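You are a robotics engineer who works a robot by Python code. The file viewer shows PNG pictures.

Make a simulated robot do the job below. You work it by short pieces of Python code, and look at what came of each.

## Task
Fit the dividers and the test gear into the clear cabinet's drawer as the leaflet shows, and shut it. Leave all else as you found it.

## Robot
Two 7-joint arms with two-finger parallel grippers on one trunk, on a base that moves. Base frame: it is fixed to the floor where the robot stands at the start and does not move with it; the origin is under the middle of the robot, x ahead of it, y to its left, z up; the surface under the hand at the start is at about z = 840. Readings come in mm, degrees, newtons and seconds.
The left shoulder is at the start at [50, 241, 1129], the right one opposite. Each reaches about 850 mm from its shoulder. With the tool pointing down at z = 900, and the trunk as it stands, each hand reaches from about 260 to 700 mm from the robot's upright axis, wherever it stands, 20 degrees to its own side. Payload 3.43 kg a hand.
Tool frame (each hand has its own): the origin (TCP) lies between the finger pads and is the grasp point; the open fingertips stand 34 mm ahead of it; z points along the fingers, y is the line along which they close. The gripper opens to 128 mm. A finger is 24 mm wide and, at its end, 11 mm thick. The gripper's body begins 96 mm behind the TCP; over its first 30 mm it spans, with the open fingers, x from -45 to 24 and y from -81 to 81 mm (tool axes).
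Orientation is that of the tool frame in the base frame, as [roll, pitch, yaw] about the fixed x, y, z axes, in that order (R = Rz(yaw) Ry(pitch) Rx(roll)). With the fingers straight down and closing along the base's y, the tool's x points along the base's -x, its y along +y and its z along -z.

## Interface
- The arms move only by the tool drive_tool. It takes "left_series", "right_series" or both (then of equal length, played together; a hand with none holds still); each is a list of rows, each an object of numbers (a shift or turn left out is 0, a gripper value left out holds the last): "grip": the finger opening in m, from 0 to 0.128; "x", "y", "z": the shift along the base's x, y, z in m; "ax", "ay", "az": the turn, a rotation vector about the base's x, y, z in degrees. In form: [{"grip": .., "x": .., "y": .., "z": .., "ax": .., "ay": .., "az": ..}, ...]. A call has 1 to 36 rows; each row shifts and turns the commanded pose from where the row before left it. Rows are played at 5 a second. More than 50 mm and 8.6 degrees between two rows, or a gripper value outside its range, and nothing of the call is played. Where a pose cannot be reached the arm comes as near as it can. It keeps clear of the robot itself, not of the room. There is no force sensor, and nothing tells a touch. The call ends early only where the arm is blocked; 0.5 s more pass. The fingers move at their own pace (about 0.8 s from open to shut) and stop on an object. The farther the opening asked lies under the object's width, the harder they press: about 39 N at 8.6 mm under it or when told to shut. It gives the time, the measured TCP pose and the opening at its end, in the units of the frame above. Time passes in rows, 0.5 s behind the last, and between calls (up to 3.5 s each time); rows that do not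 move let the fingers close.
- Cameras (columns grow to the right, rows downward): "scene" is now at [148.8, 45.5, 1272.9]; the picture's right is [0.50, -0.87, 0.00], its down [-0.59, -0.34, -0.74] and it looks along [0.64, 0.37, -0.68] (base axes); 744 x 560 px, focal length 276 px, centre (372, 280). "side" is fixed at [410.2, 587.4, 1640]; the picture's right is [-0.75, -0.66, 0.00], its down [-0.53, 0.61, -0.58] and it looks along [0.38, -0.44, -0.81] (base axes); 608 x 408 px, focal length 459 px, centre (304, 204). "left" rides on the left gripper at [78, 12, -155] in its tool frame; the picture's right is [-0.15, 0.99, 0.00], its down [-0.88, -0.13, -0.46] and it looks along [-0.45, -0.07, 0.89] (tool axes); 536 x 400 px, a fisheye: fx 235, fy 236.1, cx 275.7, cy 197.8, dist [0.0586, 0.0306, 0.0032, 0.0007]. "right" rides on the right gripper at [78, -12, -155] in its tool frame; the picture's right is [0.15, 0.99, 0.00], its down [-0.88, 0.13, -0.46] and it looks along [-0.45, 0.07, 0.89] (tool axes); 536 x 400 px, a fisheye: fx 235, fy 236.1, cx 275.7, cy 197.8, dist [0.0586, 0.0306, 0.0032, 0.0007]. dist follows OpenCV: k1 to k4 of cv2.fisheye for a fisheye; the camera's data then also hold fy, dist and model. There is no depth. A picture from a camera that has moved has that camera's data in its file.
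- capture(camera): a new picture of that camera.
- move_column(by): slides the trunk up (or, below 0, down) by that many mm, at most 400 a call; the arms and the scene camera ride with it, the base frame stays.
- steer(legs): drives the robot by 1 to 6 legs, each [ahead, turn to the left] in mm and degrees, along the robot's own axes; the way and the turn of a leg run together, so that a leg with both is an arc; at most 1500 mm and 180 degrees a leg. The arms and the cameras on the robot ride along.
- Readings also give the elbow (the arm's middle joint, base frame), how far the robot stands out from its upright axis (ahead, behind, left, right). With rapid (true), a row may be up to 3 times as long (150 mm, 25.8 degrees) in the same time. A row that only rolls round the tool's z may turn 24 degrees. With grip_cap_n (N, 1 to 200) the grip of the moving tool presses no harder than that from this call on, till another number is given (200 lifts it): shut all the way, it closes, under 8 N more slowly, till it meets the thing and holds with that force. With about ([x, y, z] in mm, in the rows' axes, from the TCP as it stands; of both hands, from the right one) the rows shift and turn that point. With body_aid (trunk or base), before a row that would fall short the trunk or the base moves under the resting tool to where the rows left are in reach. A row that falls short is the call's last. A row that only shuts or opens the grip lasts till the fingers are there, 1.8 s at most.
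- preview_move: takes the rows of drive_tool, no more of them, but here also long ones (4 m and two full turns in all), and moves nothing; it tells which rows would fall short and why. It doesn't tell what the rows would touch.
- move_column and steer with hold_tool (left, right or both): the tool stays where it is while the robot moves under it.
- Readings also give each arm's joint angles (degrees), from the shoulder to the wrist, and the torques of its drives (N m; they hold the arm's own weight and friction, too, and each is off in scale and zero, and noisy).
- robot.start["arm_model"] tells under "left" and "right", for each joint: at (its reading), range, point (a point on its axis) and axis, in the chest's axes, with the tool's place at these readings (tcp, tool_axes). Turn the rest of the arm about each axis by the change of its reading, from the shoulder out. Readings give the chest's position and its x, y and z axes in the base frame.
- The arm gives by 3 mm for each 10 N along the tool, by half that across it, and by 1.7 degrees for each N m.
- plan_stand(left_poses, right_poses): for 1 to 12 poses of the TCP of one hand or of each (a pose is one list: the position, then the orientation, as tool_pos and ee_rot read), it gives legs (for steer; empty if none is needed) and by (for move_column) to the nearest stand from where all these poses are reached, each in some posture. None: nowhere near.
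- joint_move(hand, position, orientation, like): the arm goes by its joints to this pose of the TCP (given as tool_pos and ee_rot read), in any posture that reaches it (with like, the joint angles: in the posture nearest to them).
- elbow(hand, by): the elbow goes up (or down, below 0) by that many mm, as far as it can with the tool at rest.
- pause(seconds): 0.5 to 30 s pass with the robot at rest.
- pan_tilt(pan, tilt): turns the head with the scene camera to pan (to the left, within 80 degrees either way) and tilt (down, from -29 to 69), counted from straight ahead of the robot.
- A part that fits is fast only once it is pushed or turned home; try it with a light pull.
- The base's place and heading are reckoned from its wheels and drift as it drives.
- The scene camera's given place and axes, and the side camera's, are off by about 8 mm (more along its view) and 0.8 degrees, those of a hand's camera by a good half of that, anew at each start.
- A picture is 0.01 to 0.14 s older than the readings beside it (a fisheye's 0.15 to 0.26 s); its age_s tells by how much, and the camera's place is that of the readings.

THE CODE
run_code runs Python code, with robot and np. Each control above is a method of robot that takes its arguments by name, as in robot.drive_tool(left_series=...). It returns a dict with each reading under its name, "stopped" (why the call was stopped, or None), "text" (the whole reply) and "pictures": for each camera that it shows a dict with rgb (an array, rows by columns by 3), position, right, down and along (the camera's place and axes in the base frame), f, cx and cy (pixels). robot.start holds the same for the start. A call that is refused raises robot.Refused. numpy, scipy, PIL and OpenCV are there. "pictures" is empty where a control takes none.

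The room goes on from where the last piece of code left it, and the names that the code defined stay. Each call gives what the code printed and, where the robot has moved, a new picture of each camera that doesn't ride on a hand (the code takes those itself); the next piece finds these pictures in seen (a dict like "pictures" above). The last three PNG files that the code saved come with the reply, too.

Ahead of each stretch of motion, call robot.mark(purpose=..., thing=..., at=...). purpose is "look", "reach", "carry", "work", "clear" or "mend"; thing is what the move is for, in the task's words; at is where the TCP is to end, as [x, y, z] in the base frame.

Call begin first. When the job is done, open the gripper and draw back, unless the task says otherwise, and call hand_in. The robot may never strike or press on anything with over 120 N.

Request:
begin()

```text
The code runs in /workdir/runs/start0.
clock: 0.0
left_tool_pos: [444.0, 435.2, 1029.1]
left_ee_rot: [180.0, 0.0, -179.9]
left_opening: 128.0
left_joint angles: [-30.1, 121.3, 31.6, 90.0, 116.7, -87.7, 15.8]
left_joint torques: [6.62, 5.35, 6.19, -2.97, -0.1, -0.13, 0.12]
left_elbow: [150.0, 500.7, 1267.4]
right_tool_pos: [438.7, 38.9, 1018.4]
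right_ee_rot: [179.9, 0.0, -179.9]
right_opening: 128.3
right_joint angles: [91.5, 1.4, -68.4, 79.4, 87.4, -111.5, 77.8]
right_joint torques: [17.67, 0.73, 5.95, 1.89, -0.29, 0.1, -0.21]
right_elbow: [359.8, -228.3, 1141.6]
trunk travel left (down, up): [-300.0, 101.0]
robot x, y, heading: [1.5, 0.5, 0.0]
stands out: [489.0, 280.0, 569.0, 300.0]
chest position: [0.8, 0.4, 1128.6]
chest axes: [[1.0, 0.0, 0.0], [0.0, 1.0, 0.0], [0.0, 0.0, 1.0]]
head pan, tilt: [30.0, 42.5]
at 0 s; pictures: scene, side
```

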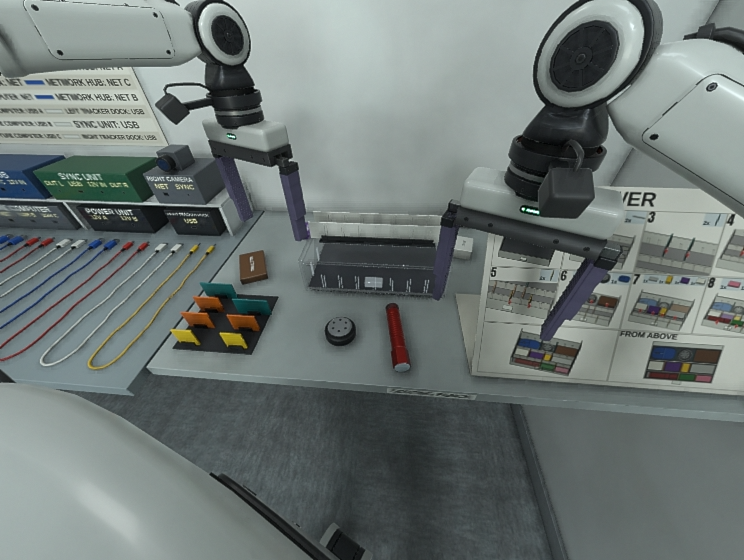

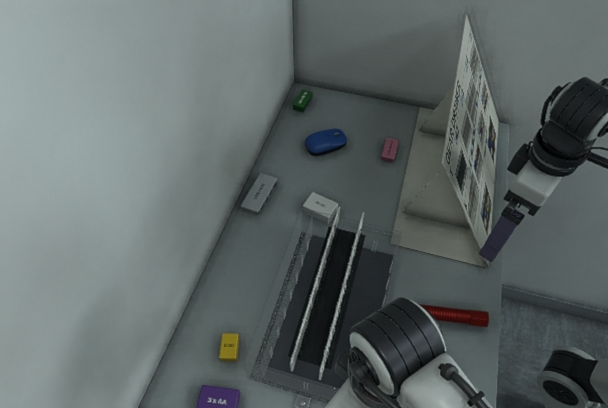

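```python
from PIL import Image
import os, json
print(os.getcwd())
print(robot.start.keys())
print(robot.start['text'] if 'text' in robot.start else '')
def save(p,name,scale=2,crop=None):
    im=Image.fromarray(np.asarray(p['rgb']).astype(np.uint8))
    if crop: im=im.crop(crop)
    im=im.resize((int(im.width*scale),int(im.height*scale)),Image.LANCZOS)
    im.save(name)
S=robot.start['pictures']
for k,v in S.items():
    print(k,{a:b for a,b in v.items() if a!='rgb'})
l=robot.capture(camera='left'); r=robot.capture(camera='right')
print(l.keys())
L=l['pictures']['left']; Rr=r['pictures']['right']
print({a:b for a,b in L.items() if a!='rgb'})
print({a:b for a,b in Rr.items() if a!='rgb'})
save(S['scene'],'a.png',2);save(L,'b.png',2);save(Rr,'c.png',2)
print(robot.start['arm_model'])
```

```text
/workdir/runs/start0
dict_keys(['stopped', 'text', 'clock', 'left_tool_pos', 'left_ee_rot', 'left_opening', 'left_joint angles', 'left_joint torques', 'left_elbow', 'right_tool_pos', 'right_ee_rot', 'right_opening', 'right_joint angles', 'right_joint torques', 'right_elbow', 'trunk travel left (down, up)', 'robot x, y, heading', 'stands out', 'chest position', 'chest axes', 'head pan, tilt', 'pictures', 'arm_model'])
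clock: 0.0
left_tool_pos: [444.0, 435.2, 1029.1]
left_ee_rot: [180.0, 0.0, -179.9]
left_opening: 128.0
left_joint angles: [-30.1, 121.3, 31.6, 90.0, 116.7, -87.7, 15.8]
left_joint torques: [6.62, 5.35, 6.19, -2.97, -0.1, -0.13, 0.12]
left_elbow: [150.0, 500.7, 1267.4]
right_tool_pos: [438.7, 38.9, 1018.4]
right_ee_rot: [179.9, 0.0, -179.9]
right_opening: 128.3
right_joint angles: [91.5, 1.4, -68.4, 79.4, 87.4, -111.5, 77.8]
right_joint torques: [17.67, 0.73, 5.95, 1.89, -0.29, 0.1, -0.21]
right_elbow: [359.8, -228.3, 1141.6]
trunk travel left (down, up): [-300.0, 101.0]
robot x, y, heading: [1.5, 0.5, 0.0]
stands out: [489.0, 280.0, 569.0, 300.0]
chest position: [0.8, 0.4, 1128.6]
chest axes: [[1.0, 0.0, 0.0], [0.0, 1.0, 0.0], [0.0, 0.0, 1.0]]
head pan, tilt: [30.0, 42.5]
scene {'position': array([ 148.8,   45.5, 1272.9]), 'right': array([ 0.4997, -0.8662,  0.    ]), 'down': array([-0.5853, -0.3377, -0.7371]), 'along': array([ 0.6385,  0.3684, -0.6757]), 'f': 276.1, 'cx': 372.0, 'cy': 280.0, 'age_s': 0.042}
right {'position': array([ 361.4,   27. , 1172.1]), 'right': array([-1.464e-01,  9.892e-01,  5.000e-04]), 'down': array([0.8804, 0.1301, 0.4562]), 'along': array([ 0.4512,  0.0672, -0.8899]), 'f': 235.0, 'cx': 275.7, 'cy': 197.8, 'fy': 236.1, 'dist': array([0.0586, 0.0306, 0.0032, 0.0007]), 'model': 'fisheye', 'age_s': 0.217}
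left {'position': array([ 367.7,  448.1, 1182.8]), 'right': array([0.1464, 0.9893, 0.0016]), 'down': array([ 0.88  , -0.131 ,  0.4565]), 'along': array([ 0.4518, -0.0653, -0.8897]), 'f': 235.0, 'cx': 275.7, 'cy': 197.8, 'fy': 236.1, 'dist': array([0.0586, 0.0306, 0.0032, 0.0007]), 'model': 'fisheye', 'age_s': 0.17}
side {'position': array([ 410.2,  587.4, 1640. ]), 'right': array([-0.7537, -0.6573,  0.    ]), 'down': array([-0.5342,  0.6125, -0.5826]), 'along': array([ 0.3829, -0.4391, -0.8127]), 'f': 459.1, 'cx': 304.0, 'cy': 204.0, 'age_s': 0.051}
dict_keys(['stopped', 'text', 'taken', 'pictures'])
{'position': array([ 367.7,  448.1, 1182.8]), 'right': array([0.1464, 0.9893, 0.0016]), 'down': array([ 0.88  , -0.131 ,  0.4565]), 'along': array([ 0.4518, -0.0653, -0.8897]), 'f': 235.0, 'cx': 275.7, 'cy': 197.8, 'fy': 236.1, 'dist': array([0.0586, 0.0306, 0.0032, 0.0007]), 'model': 'fisheye', 'age_s': 0.17}
{'position': array([ 361.4,   27. , 1172.1]), 'right': array([-1.464e-01,  9.892e-01,  5.000e-04]), 'down': array([0.8804, 0.1301, 0.4562]), 'along': array([ 0.4512,  0.0672, -0.8899]), 'f': 235.0, 'cx': 275.7, 'cy': 197.8, 'fy': 236.1, 'dist': array([0.0586, 0.0306, 0.0032, 0.0007]), 'model': 'fisheye', 'age_s': 0.217}
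{'left': {'at': [-30.09, 121.28, 31.61, 89.99, 116.7, -87.71, 15.85], 'range': [[-66.0, 170.0], [-23.0, 147.0], [-147.0, 147.0], [2.0, 144.0], [-164.0, 164.0], [-115.0, 115.0], [-172.0, 172.0]], 'point': [[50.0, 176.7, 0.0], [50.0, 241.1, 0.0], [74.2, 320.6, 41.8], [149.9, 500.7, 138.5], [247.4, 491.6, 143.7], [443.6, 436.2, 135.7], [443.6, 436.2, 80.7]], 'axis': [[0.0, -1.0, 0.0], [0.8653, 0.0, -0.5013], [-0.2603, -0.8547, -0.4492], [0.0887, 0.4421, -0.8926], [-0.9615, 0.272, 0.0392], [-0.2722, -0.9622, -0.0003], [-0.0008, -0.0001, 1.0]], 'slides': [False, False, False, False, False, False, False], 'tcp': [443.8, 436.2, -100.3], 'tool_axes': [[-1.0, -0.0009, -0.0008], [-0.0009, 1.0, 0.0001], [0.0008, 0.0001, -1.0]]}, 'right': {'at': [91.55, 1.38, -68.4, 79.36, 87.41, -111.54, 77.79], 'range': [[-66.0, 170.0], [-23.0, 147.0], [-147.0, 147.0], [2.0, 144.0], [-164.0, 164.0], [-115.0, 115.0], [-172.0, 172.0]], 'point': [[50.0, -176.8, 0.0], [50.0, -241.2, 0.0], [142.9, -243.4, 2.5], [360.0, -230.1, 15.7], [398.5, -146.7, 50.2], [438.7, 38.8, 125.1], [438.7, 38.8, 70.1]], 'axis': [[0.0, -1.0, 0.0], [0.027, 0.0, -0.9996], [0.9993, -0.0242, 0.027], [-0.034, -0.3681, 0.9292], [0.1969, 0.909, 0.3673], [0.9773, -0.2119, 0.0005], [0.0005, 0.0, -1.0]], 'slides': [False, False, False, False, False, False, False], 'tcp': [438.8, 38.8, -110.9], 'tool_axes': [[-1.0, 0.0005, -0.0005], [0.0005, 1.0, 0.0], [0.0005, 0.0, -1.0]]}}
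at 0 s; pictures: a.png, b.png, c.png
```

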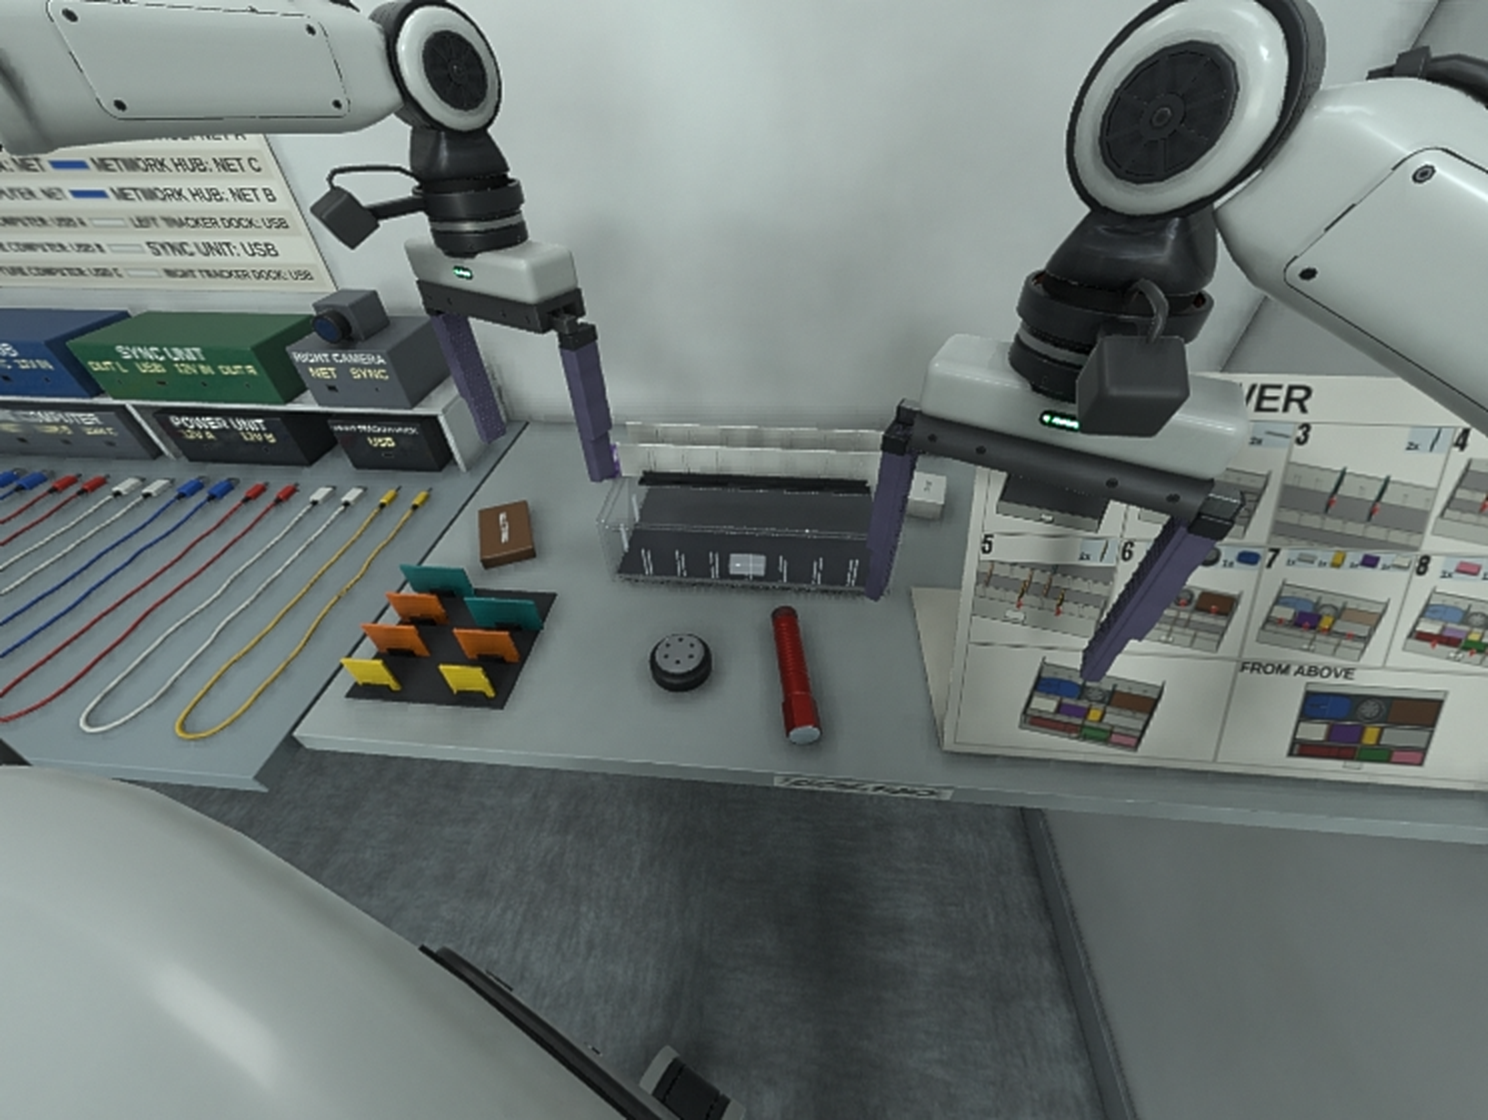

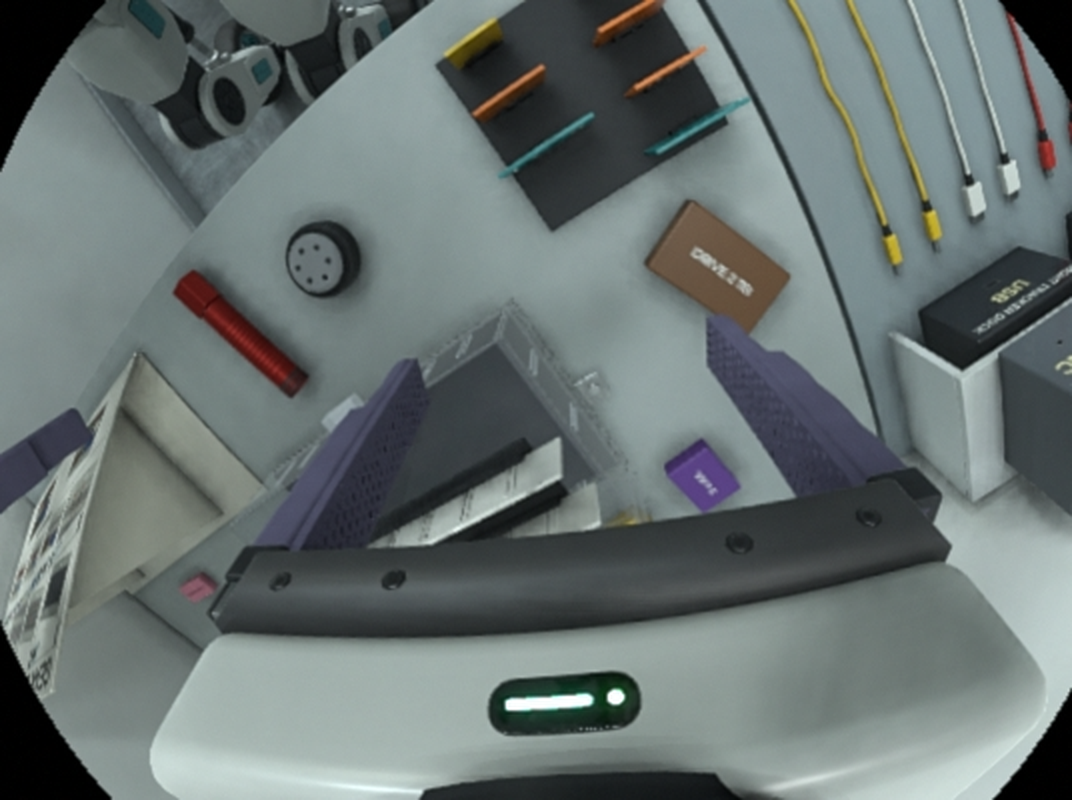

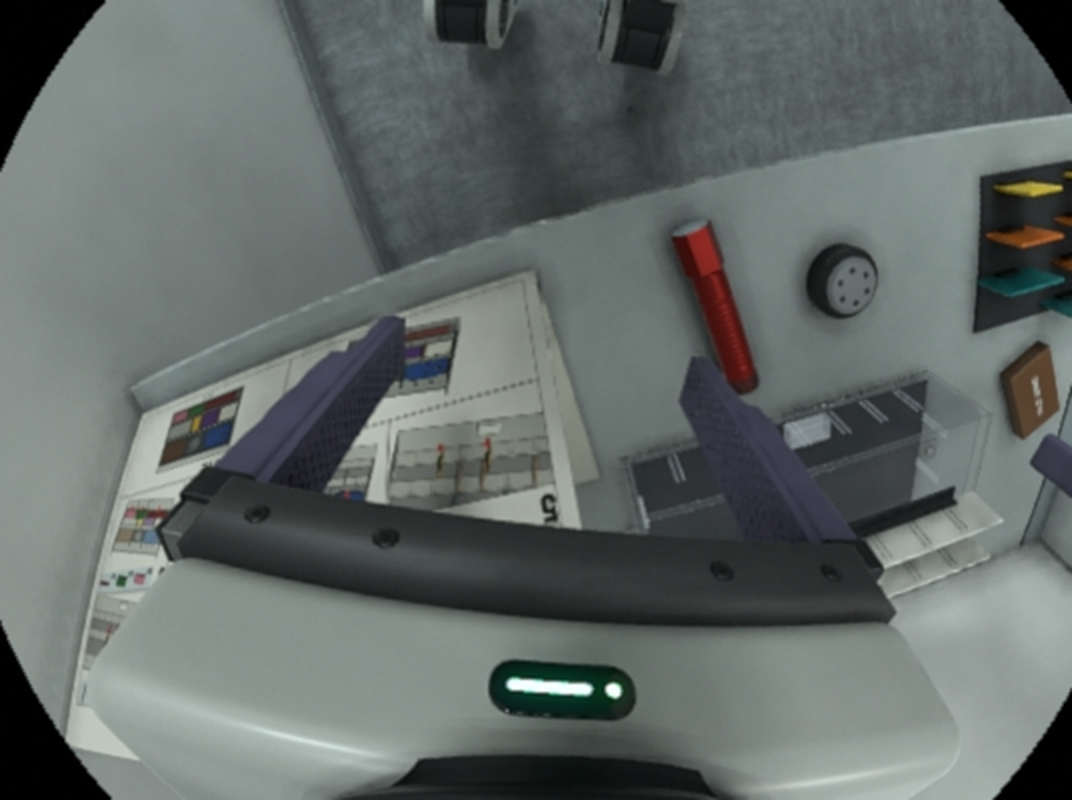

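```python
import cv2
from scipy.spatial.transform import Rotation as Rot
def ray(p,u,v):
    x=(u-p['cx'])/p['f']; y=(v-p['cy'])/p.get('fy',p['f'])
    if p.get('model')=='fisheye':
        td=np.hypot(x,y); th=td; k=p['dist']
        for i in range(20):
            t2=th*th
            f=th*(1+k[0]*t2+k[1]*t2**2+k[2]*t2**3+k[3]*t2**4)-td
            df=1+3*k[0]*t2+5*k[1]*t2**2+7*k[2]*t2**3+9*k[3]*t2**4
            th-=f/df
        s=np.sin(th)/td if td>1e-9 else 1
        d=np.array([x*s,y*s,np.cos(th)])
    else:
        d=np.array([x,y,1.0])
    w=d[0]*np.array(p['right'])+d[1]*np.array(p['down'])+d[2]*np.array(p['along'])
    return w/np.linalg.norm(w)
def proj(p,P):
    P=np.asarray(P,float); d=P-np.array(p['position'])
    x=d@np.array(p['right']); y=d@np.array(p['down']); z=d@np.array(p['along'])
    if p.get('model')=='fisheye':
        r=np.hypot(x,y); th=np.arctan2(r,z); k=p['dist']; t2=th*th
        td=th*(1+k[0]*t2+k[1]*t2**2+k[2]*t2**3+k[3]*t2**4)
        s=td/np.maximum(r,1e-9)
        return np.stack([p['cx']+p['f']*x*s,p['cy']+p['fy']*y*s],-1)
    z=np.where(z>1,z,1e-3)
    return np.stack([p['cx']+p['f']*x/z,p['cy']+p['f']*y/z],-1)
def onz(p,u,v,z):
    d=ray(p,u,v); o=np.array(p['position']); return o+d*(z-o[2])/d[2]
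def tri(obs):
    A=np.zeros((3,3));b=np.zeros(3)
    for p,u,v in obs:
        d=ray(p,u,v);M=np.eye(3)-np.outer(d,d);A+=M;b+=M@np.array(p['position'])
    X=np.linalg.solve(A,b)
    return X,[np.round(proj(p,X)-[u,v],1) for p,u,v in obs]
def warp(p,O,U,V,w,h,res=1.0,interp=cv2.INTER_CUBIC):
    uu,vv=np.meshgrid(np.arange(int(w/res))*res,np.arange(int(h/res))*res)
    P=np.array(O)+uu[...,None]*np.array(U)+vv[...,None]*np.array(V)
    q=proj(p,P).astype(np.float32)
    return cv2.remap(np.asarray(p['rgb']).astype(np.uint8),q[...,0],q[...,1],interp)
sc=S['scene']; sd=S['side']
for n,(u,v) in dict(fl=(148,368),fr=(744,408),bl=(264,212),lf=(472,375),lf2=(744,395)).items():
    print(n,onz(sc,u,v,840))
print(tri([(sc,340,326),(L,160,130),(Rr,426,143)]))
print(tri([(sc,402,367),(Rr,345,114)]))
print(tri([(sc,252,264),(L,360,135),(Rr,519,199)]))
print(tri([(sc,464,242),(sd,320,203)]))
save(sc,'a.png',4,(450,170,744,410)); save(sd,'b.png',2.5)
save(sc,'c.png',4,(160,190,480,390))
```

```text
fl [170.9260168  503.53951394 840.        ]
fr [ 591.48619636 -360.93557784  840.        ]
bl [663.19416157 737.91056339 840.        ]
lf [436.72429867  16.84148833 840.        ]
lf2 [ 619.26020061 -368.28505417  840.        ]
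(array([399.81949265, 266.13207552, 850.3533496 ]), [array([-2.4,  1.2]), array([-1.3,  1.2]), array([-1.1,  1.6])])
(array([383.18132002, 123.79774031, 855.04890876]), [array([-0.5, -0.5]), array([-0.7, -0.4])])
(array([453.11374605, 560.56395339, 849.2567602 ]), [array([-1.1, -0.4]), array([-0.7,  0.2]), array([-0.8,  0.2])])
(array([756.23160601, 138.86461333, 870.69691809]), [array([-3.4,  2. ]), array([ 0.4, -4.5])])
at 0 s; pictures: a.png, b.png, c.png
```

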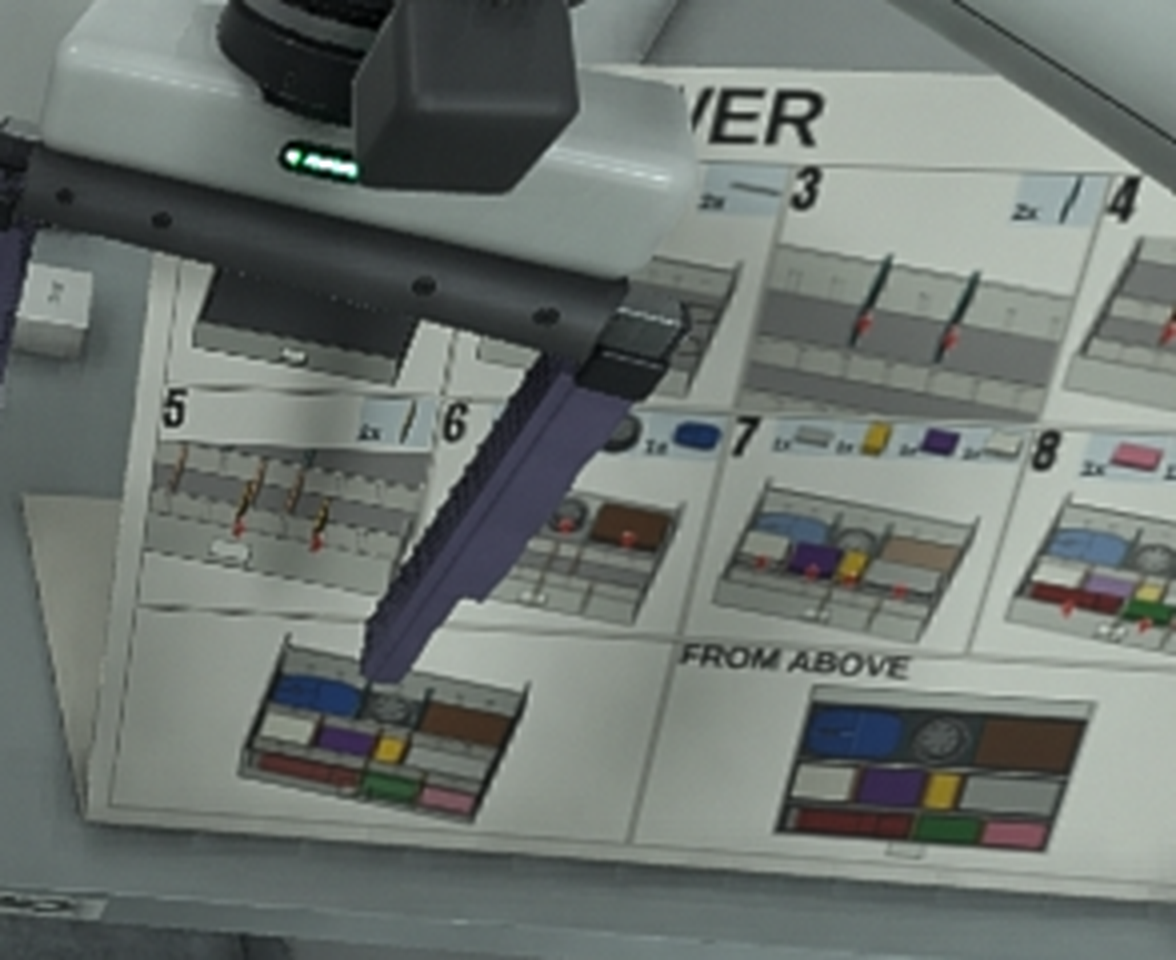

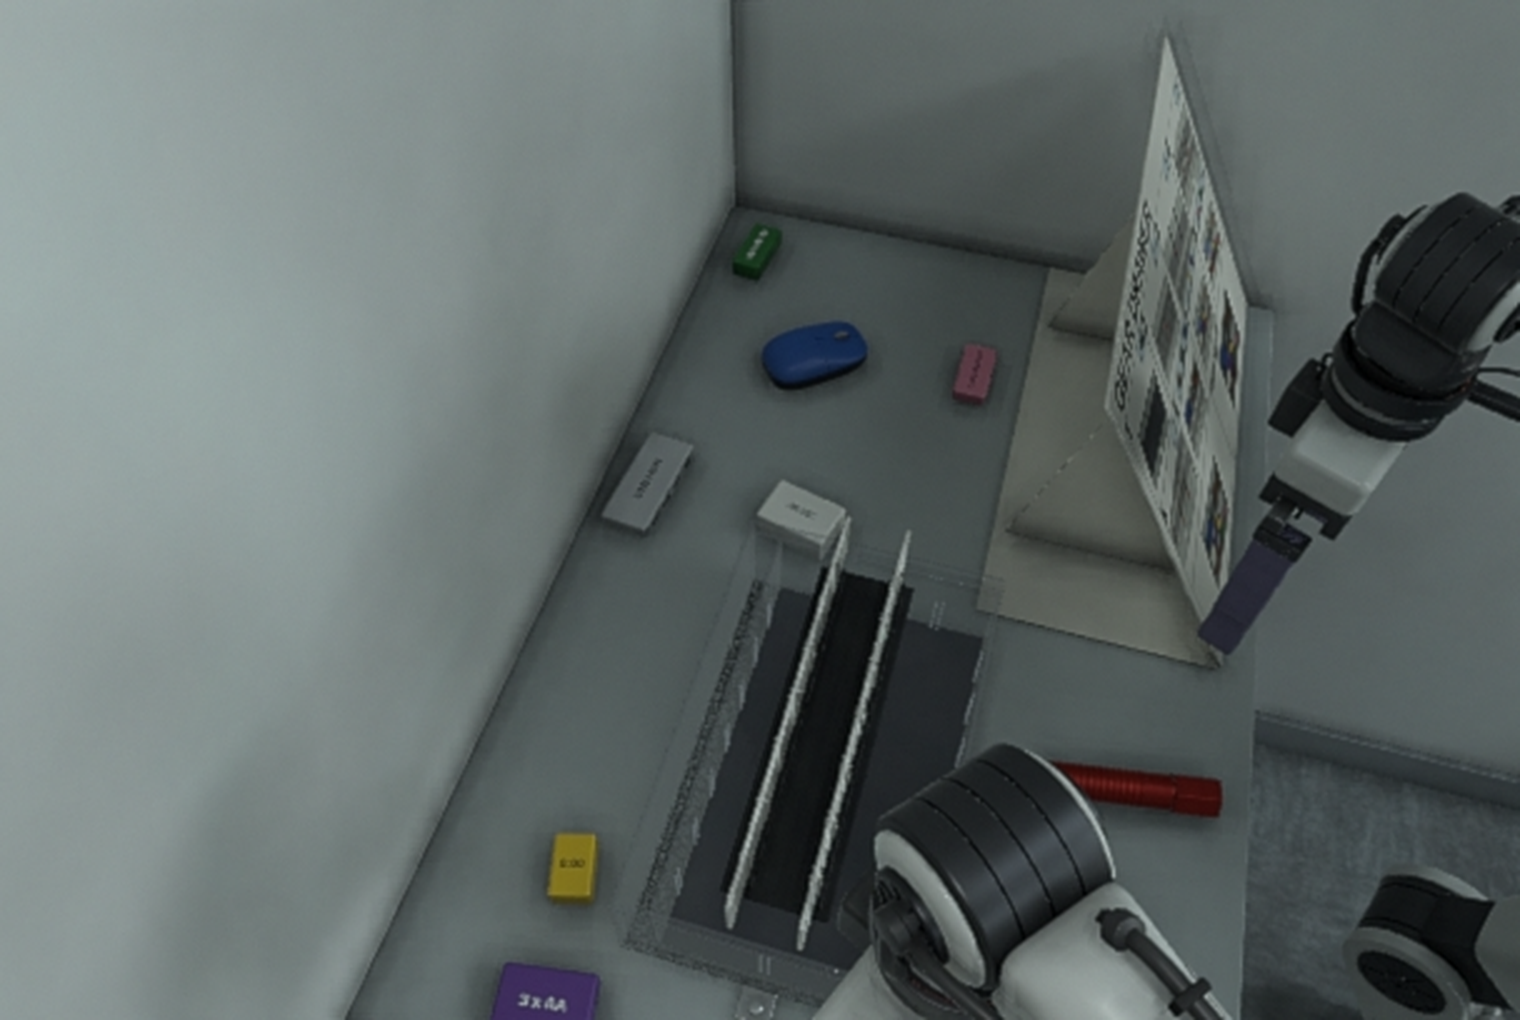

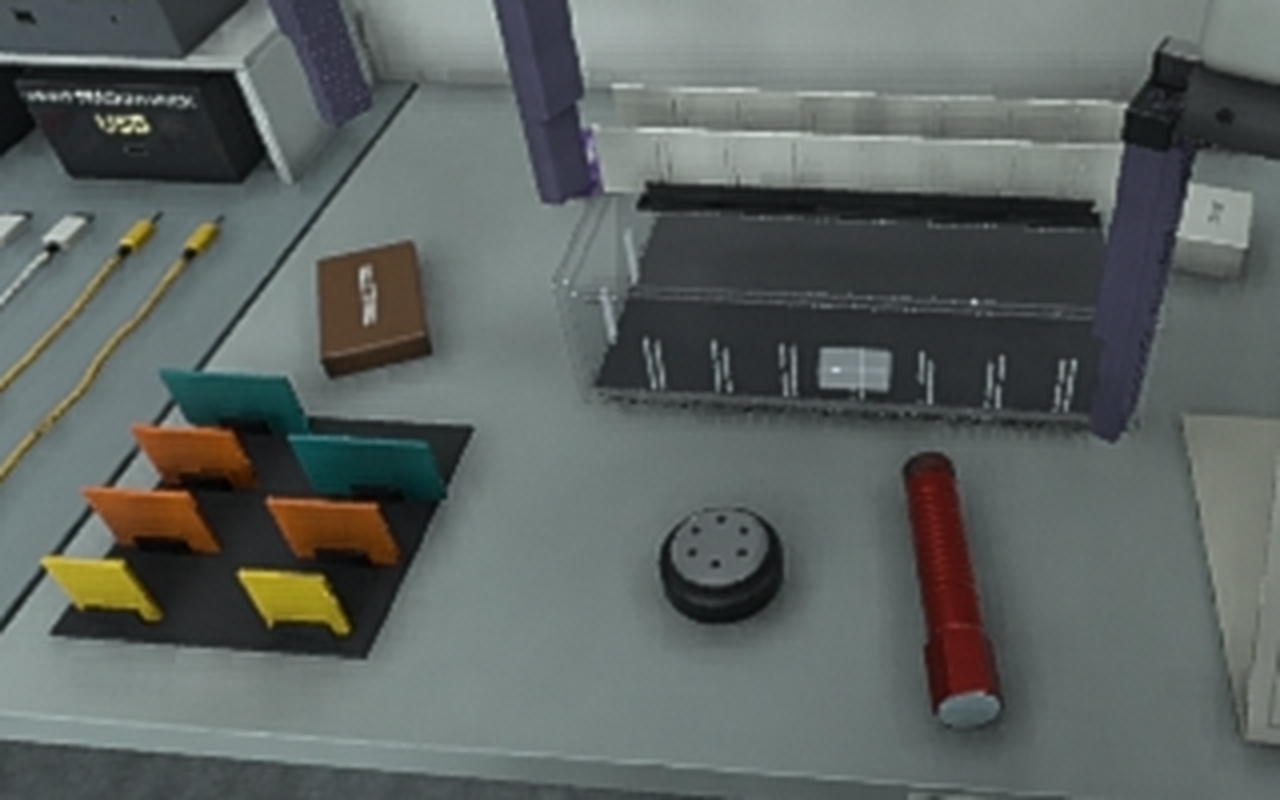

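```python
TH=np.radians(25.9)
A=np.array([np.cos(TH),np.sin(TH),0]);B=np.array([-np.sin(TH),np.cos(TH),0]);Z=np.array([0,0,1.])
def T2B(a,b,z): return a*A+b*B+z*Z
def B2T(P): P=np.asarray(P,float); return np.array([P@A,P@B,P[2]])
def topview(p,z,a0=330,a1=980,b0=-720,b1=450,res=1.0,grid=50):
    im=warp(p,T2B(a1,b1,z),-B,-A,b1-b0,a1-a0,res).copy()
    if grid:
        ov=im.copy()
        for a in range(int(np.ceil(a0/grid))*grid,int(a1)+1,grid):
            y=int(round((a1-a)/res)); cv2.line(ov,(0,y),(im.shape[1],y),(255,255,0),1); cv2.putText(im,str(a),(2,y-2),0,0.4,(255,0,0),1);cv2.putText(ov,str(a),(2,y-2),0,0.4,(255,0,0),1)
        for b in range(int(np.ceil(b0/grid))*grid,int(b1)+1,grid):
            x=int(round((b1-b)/res)); cv2.line(ov,(x,0),(x,im.shape[0]),(255,255,0),1); cv2.putText(im,str(b),(x+2,12),0,0.4,(255,0,0),1);cv2.putText(ov,str(b),(x+2,12),0,0.4,(255,0,0),1)
        im=cv2.addWeighted(im,0.8,ov,0.2,0)
    return im
Image.fromarray(topview(sc,835,res=0.8)).save('a.png')
Image.fromarray(topview(sd,835,res=0.8)).save('b.png')
Image.fromarray(np.vstack([topview(L,835),topview(Rr,835)])).save('c.png')
# table-level points
print(B2T(tri([(sc,279.5*1+0,296.5),(L,276.5,115),(Rr,487.5,165.5)])[0]))
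print(tri([(sc,252,354.5),(L,218,31.5),(Rr,490.5,88.5)]))
print(tri([(sc,456,294),(sd,391,243.5),(Rr,299,239.5),(L,132,243.5)]))
print(tri([(sc,471.5,375),(sd,488,266),(Rr,268,135.5),(L,69,176.5)]))
```

```text
[563.04786502 216.50582838 831.21267458]
(array([280.20558205, 379.24497934, 829.75470042]), [array([-1.8,  0.2]), array([-0.9,  0.7]), array([-0.9,  0.8])])
(array([602.60565915, 105.60700307, 837.91231706]), [array([-4.4,  1.8]), array([-2.9, -5.5]), array([ 0.6, -1.9]), array([-2.4, -0.4])])
(array([431.513319  ,  24.87825304, 836.97856455]), [array([-5.5,  1.2]), array([-5.1, -5.4]), array([-1. , -1.8]), array([-3. , -2.5])])
at 0 s; pictures: a.png, b.png, c.png
```

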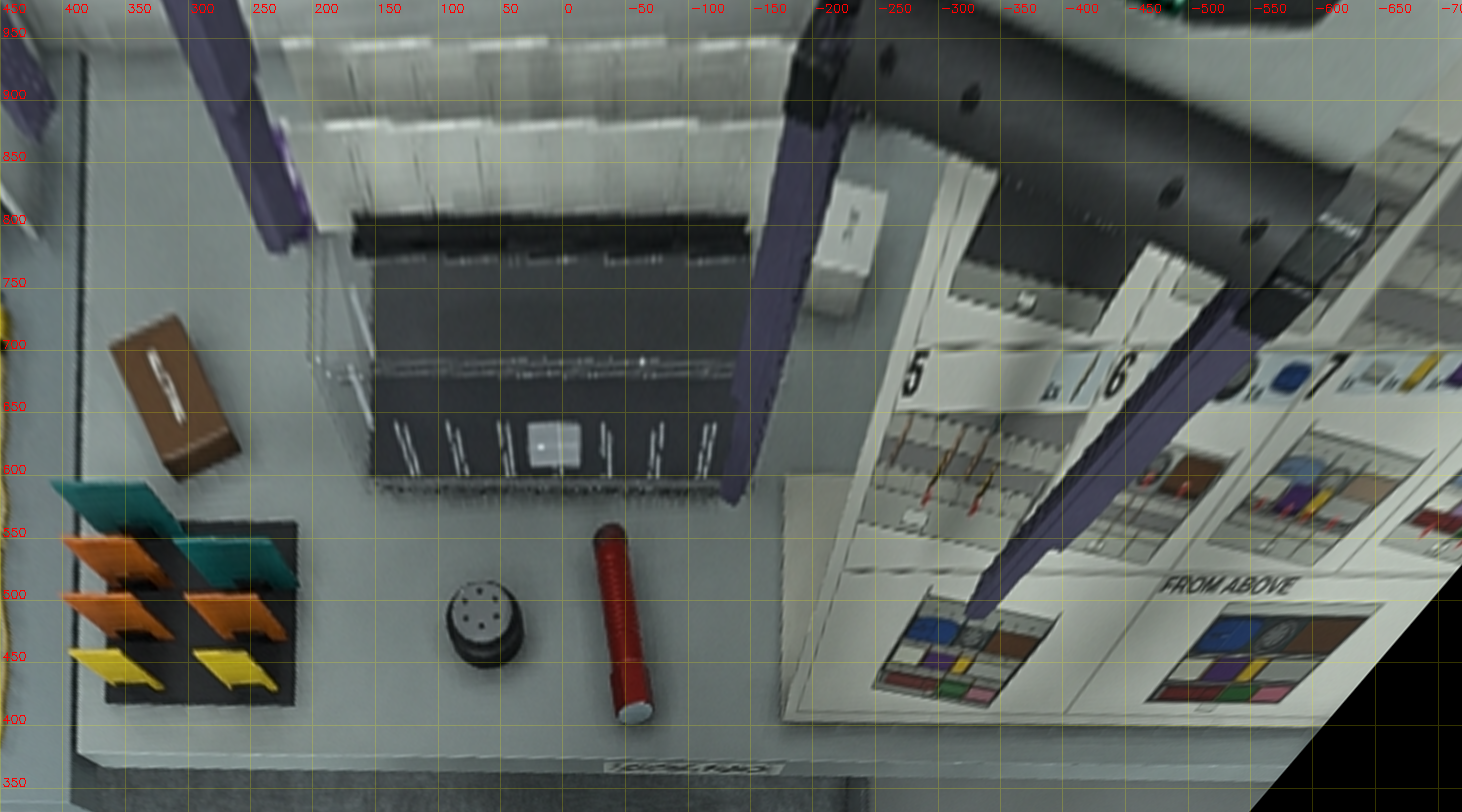

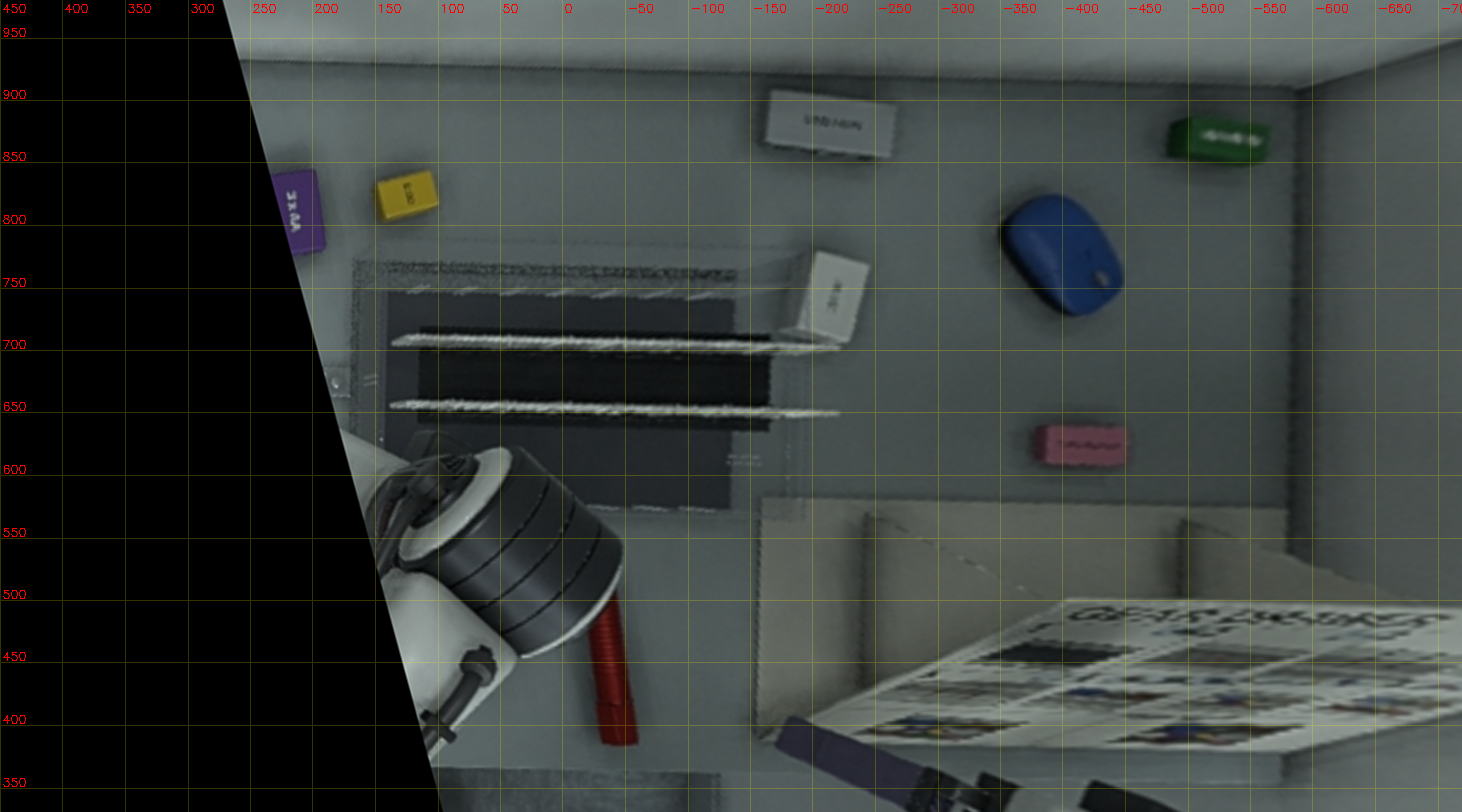

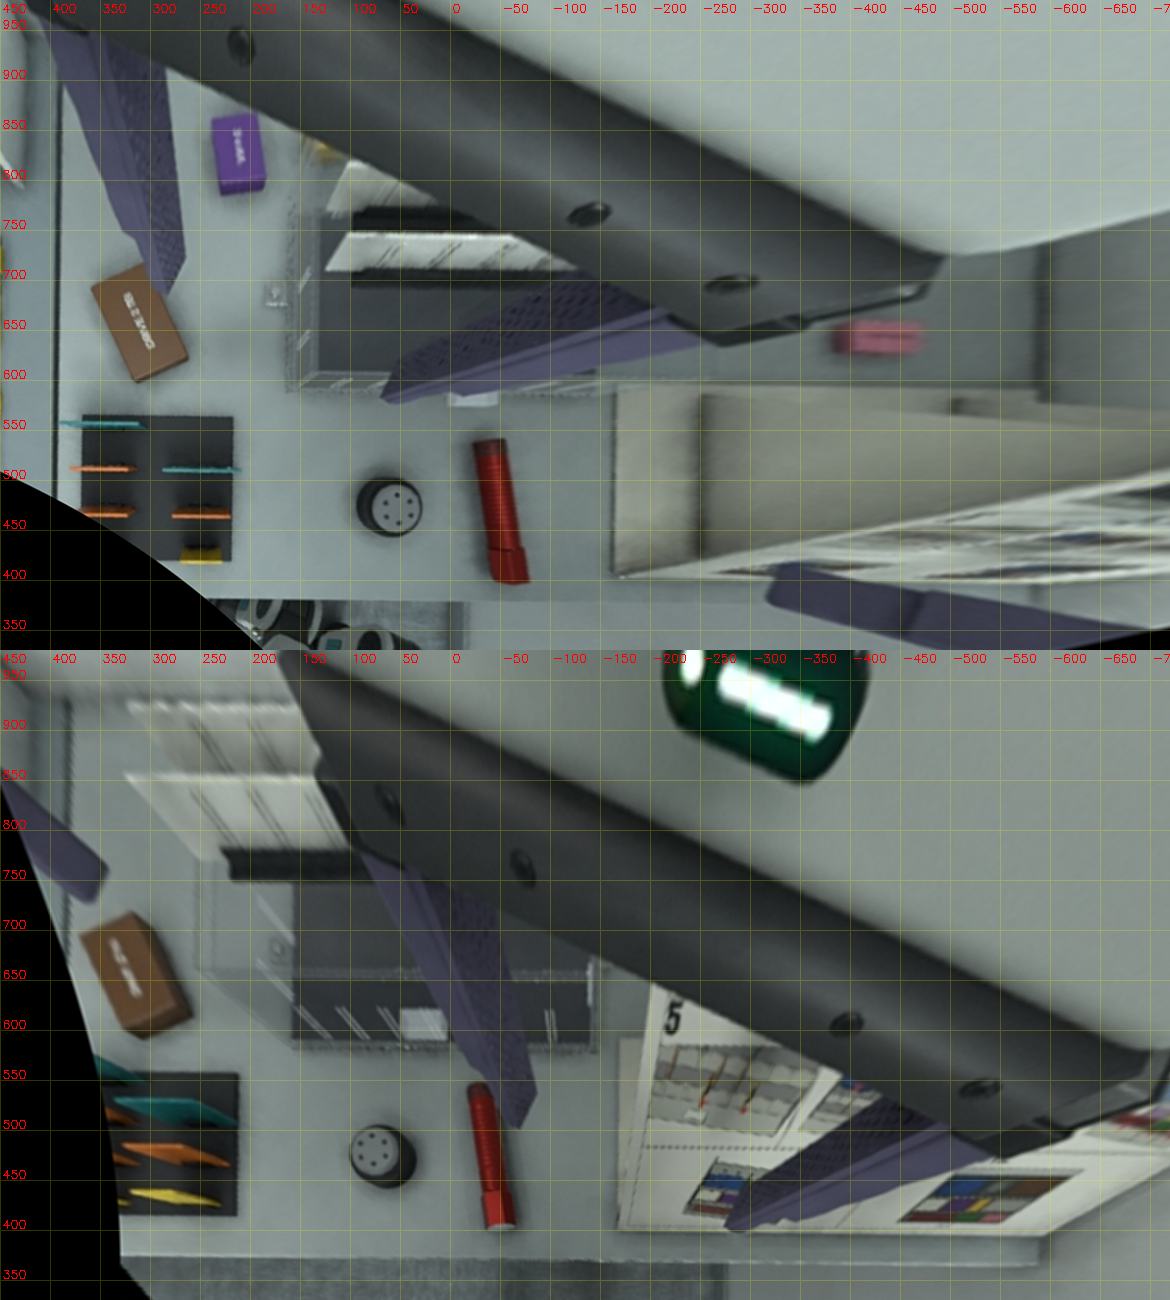

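```python
import time
def onplane(p,u,v,n,c):
    d=ray(p,u,v); o=np.array(p['position']); return o+d*(c-o@n)/(d@n)
for b in (-155,-165,-175):
    print('TL',B2T(onplane(sd,443,163,B,b)))
print('TR',B2T(onplane(sd,466.5,15,B,-580)))
# scene top edge
for a in (480,500,520,540): print(a,B2T(onplane(sc,620,187,A,a)))
for k,p in dict(sc=sc,sd=sd,L=L,R=Rr).items(): print(k,B2T(p['position']))
print('long div top left front',[B2T(tri([(sc,308,222),(sd,321,378),(L,281,219),(Rr,501,260)])[0])],tri([(sc,308,222),(sd,321,378),(L,281,219),(Rr,501,260)])[1])
print('long div top left rear',B2T(tri([(sc,313,211.5),(sd,292,370),(L,299,243),(Rr,495,277)])[0]))
print('cab top FL',B2T(tri([(sc,299,260),(Rr,495.5,205.5)])[0]))
print('floor FL',B2T(tri([(sc,309,286.5),(L,249,172),(Rr,462.5,191.5)])[0]))
save(L,'a.png',5,(170,120,380,290)); save(Rr,'b.png',5,(290,160,536,310)); save(sd,'c.png',4,(210,180,440,408))
```

```text
TL [ 540.16919076 -155.         1101.03141793]
TL [ 538.47536508 -165.         1090.34235065]
TL [ 536.7815394  -175.         1079.65328336]
TR [ 529.34208045 -580.         1095.65043271]
480 [ 480.         -287.07338741 1137.00950368]
500 [ 500.         -303.19537811 1128.67959617]
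520 [ 520.         -319.31736881 1120.34968867]
540 [ 540.         -335.43935951 1112.01978116]
sc [ 153.72867888  -24.06622717 1272.9       ]
sd [ 625.57597141  349.22414577 1640.        ]
L [ 526.49827669  242.47982317 1182.8       ]
R [ 336.8938296  -133.57210628 1172.1       ]
long div top left front [array([656.17341185, 159.35648598, 958.46504264])] [array([-4.7,  4. ]), array([-3. , -7.3]), array([-1.7,  8.9]), array([ 2.5, -4.2])]
long div top left rear [698.99772595 158.59966476 958.46896417]
cab top FL [575.31584007 152.04294144 926.74445912]
floor FL [596.53319544 145.96823657 845.07553227]
at 0 s; pictures: a.png, b.png, c.png
```

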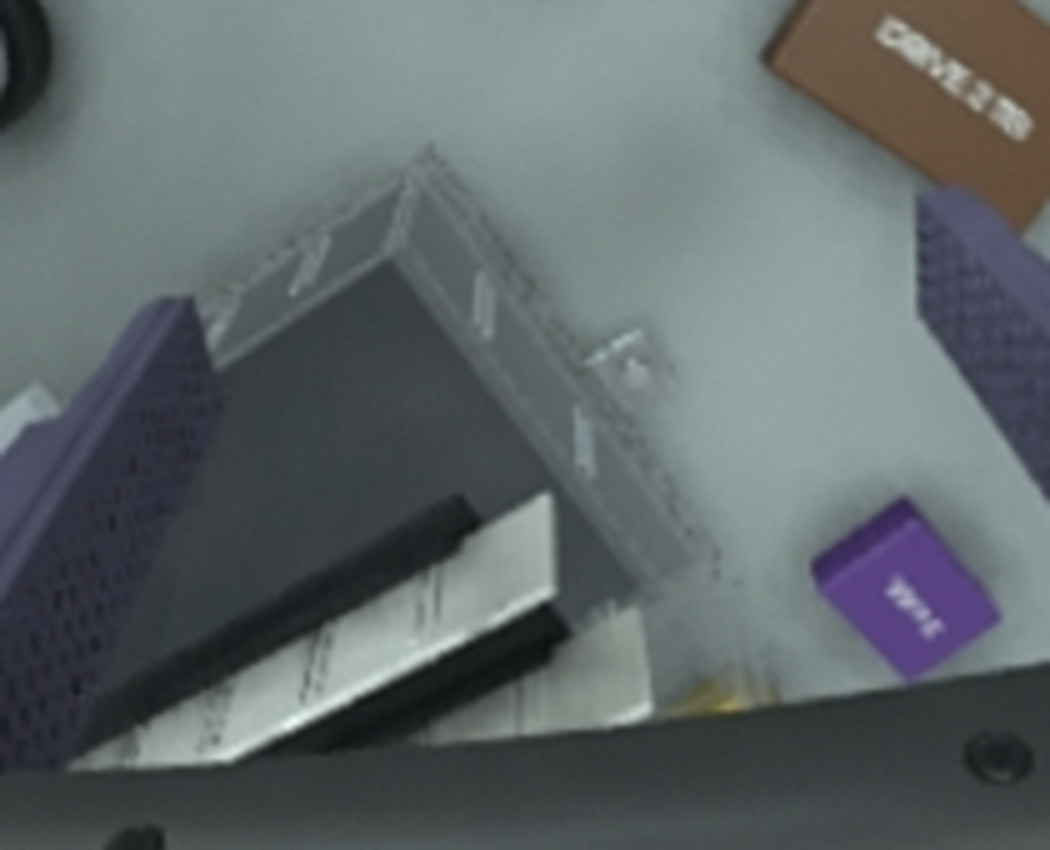

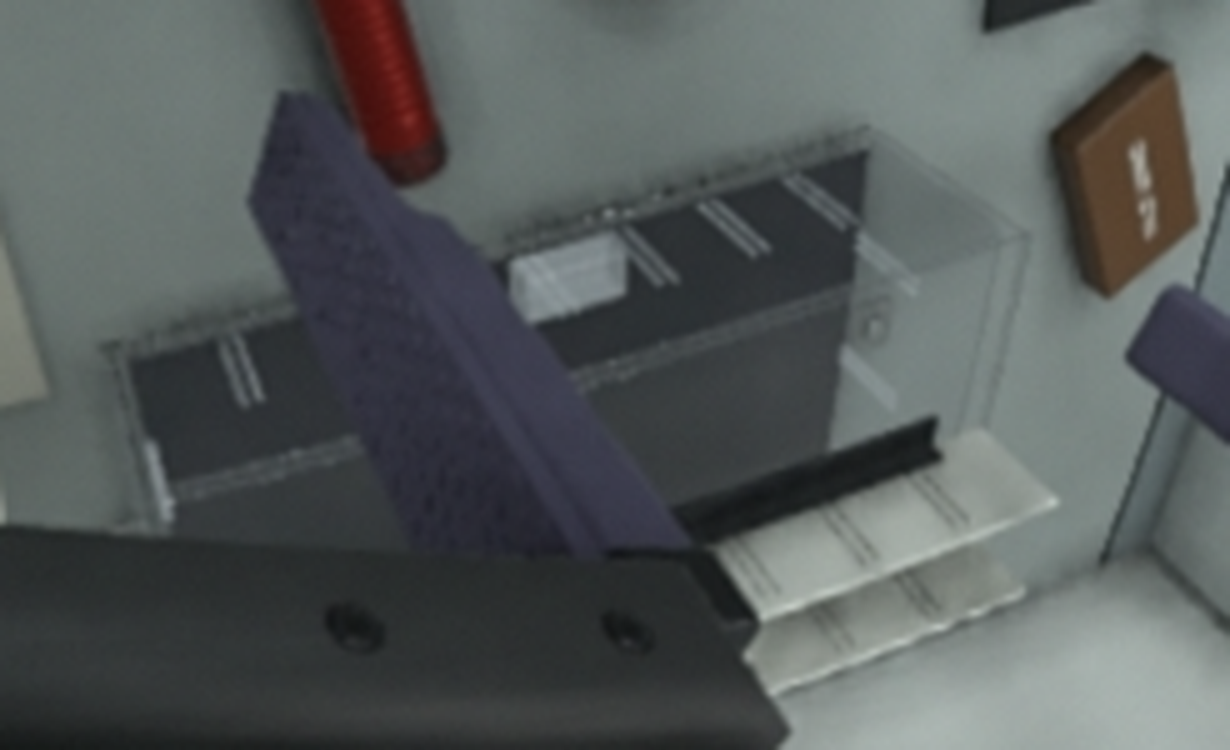

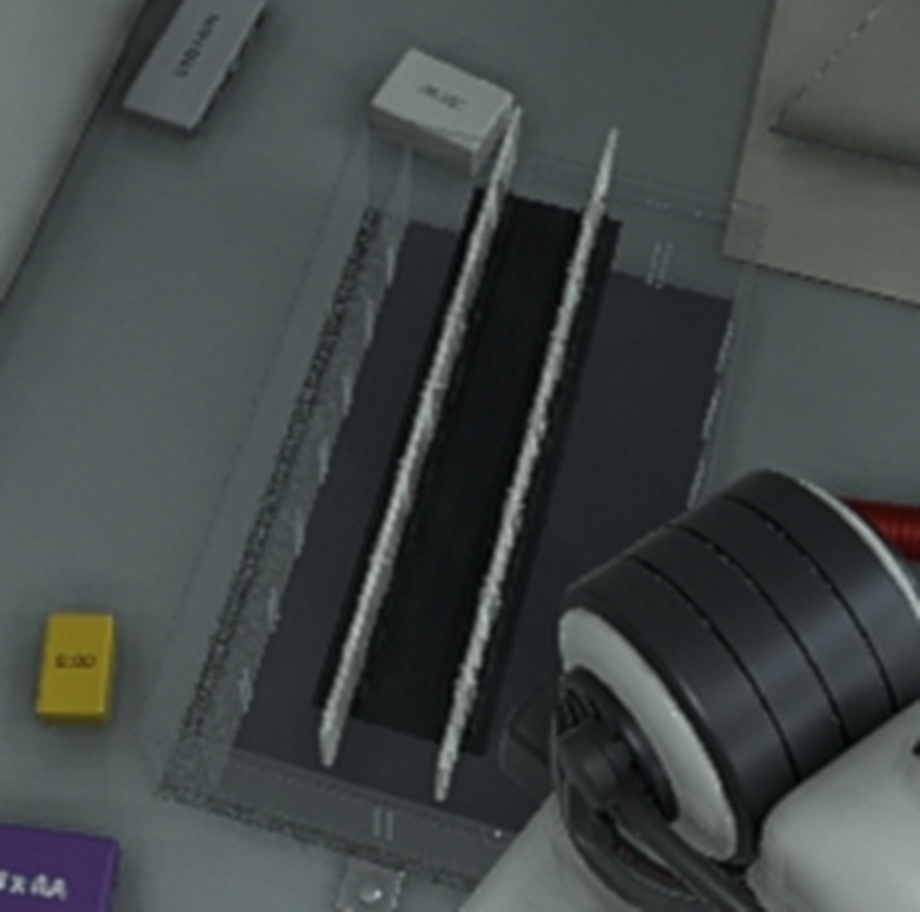

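```python
import pickle,copy
VIEWS=[]
def keep(p,cam,tag,st=None):
    q=dict(p); q['cam']=cam; q['tag']=tag; q['st']=None if st is None else {k:v for k,v in st.items() if k not in('pictures','text','arm_model')}
    VIEWS.append(q); return q
st=robot.start
for c,p in (('scene',sc),('side',sd),('left',L),('right',Rr)): keep(p,c,'start',st)
robot.mark(purpose='look',thing='leaflet',at=list(st['right_tool_pos']))
st=robot.pan_tilt(pan=0,tilt=52)
print(st['text'])
sc1=keep(robot.capture(camera='scene')['pictures']['scene'],'scene','pan0',st)
def leaflet(p,res=0.33):
    O=T2B(545,-150,1115); V=T2B(400-540,0,838-1105); V/=np.linalg.norm(V)
    return warp(p,O,-B,V,450,325,res)
Image.fromarray(leaflet(sc1)).save('a.png');Image.fromarray(leaflet(sc)).save('b.png')
```

```text
clock: 1.4
left_tool_pos: [443.9, 435.2, 1029.1]
left_ee_rot: [180.0, 0.0, -179.9]
left_opening: 128.0
left_joint angles: [-30.1, 121.3, 31.6, 90.0, 116.7, -87.7, 15.8]
left_joint torques: [6.75, 5.45, 5.99, -2.89, -0.11, -0.15, 0.12]
left_elbow: [150.0, 500.7, 1267.4]
right_tool_pos: [438.7, 38.8, 1018.4]
right_ee_rot: [179.9, 0.0, -179.9]
right_opening: 128.3
right_joint angles: [91.5, 1.4, -68.4, 79.4, 87.4, -111.5, 77.8]
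right_joint torques: [17.62, 0.74, 5.98, 1.82, -0.28, 0.09, -0.19]
right_elbow: [359.8, -228.3, 1141.6]
trunk travel left (down, up): [-300.0, 101.0]
robot x, y, heading: [1.5, 0.5, 0.0]
stands out: [489.0, 280.0, 569.0, 300.0]
chest position: [0.8, 0.4, 1128.7]
chest axes: [[1.0, 0.0, 0.0], [0.0, 1.0, 0.0], [0.0, 0.0, 1.0]]
head pan, tilt: [0.1, 51.9]
at 1 s; pictures: scene, side, a.png, b.png
```

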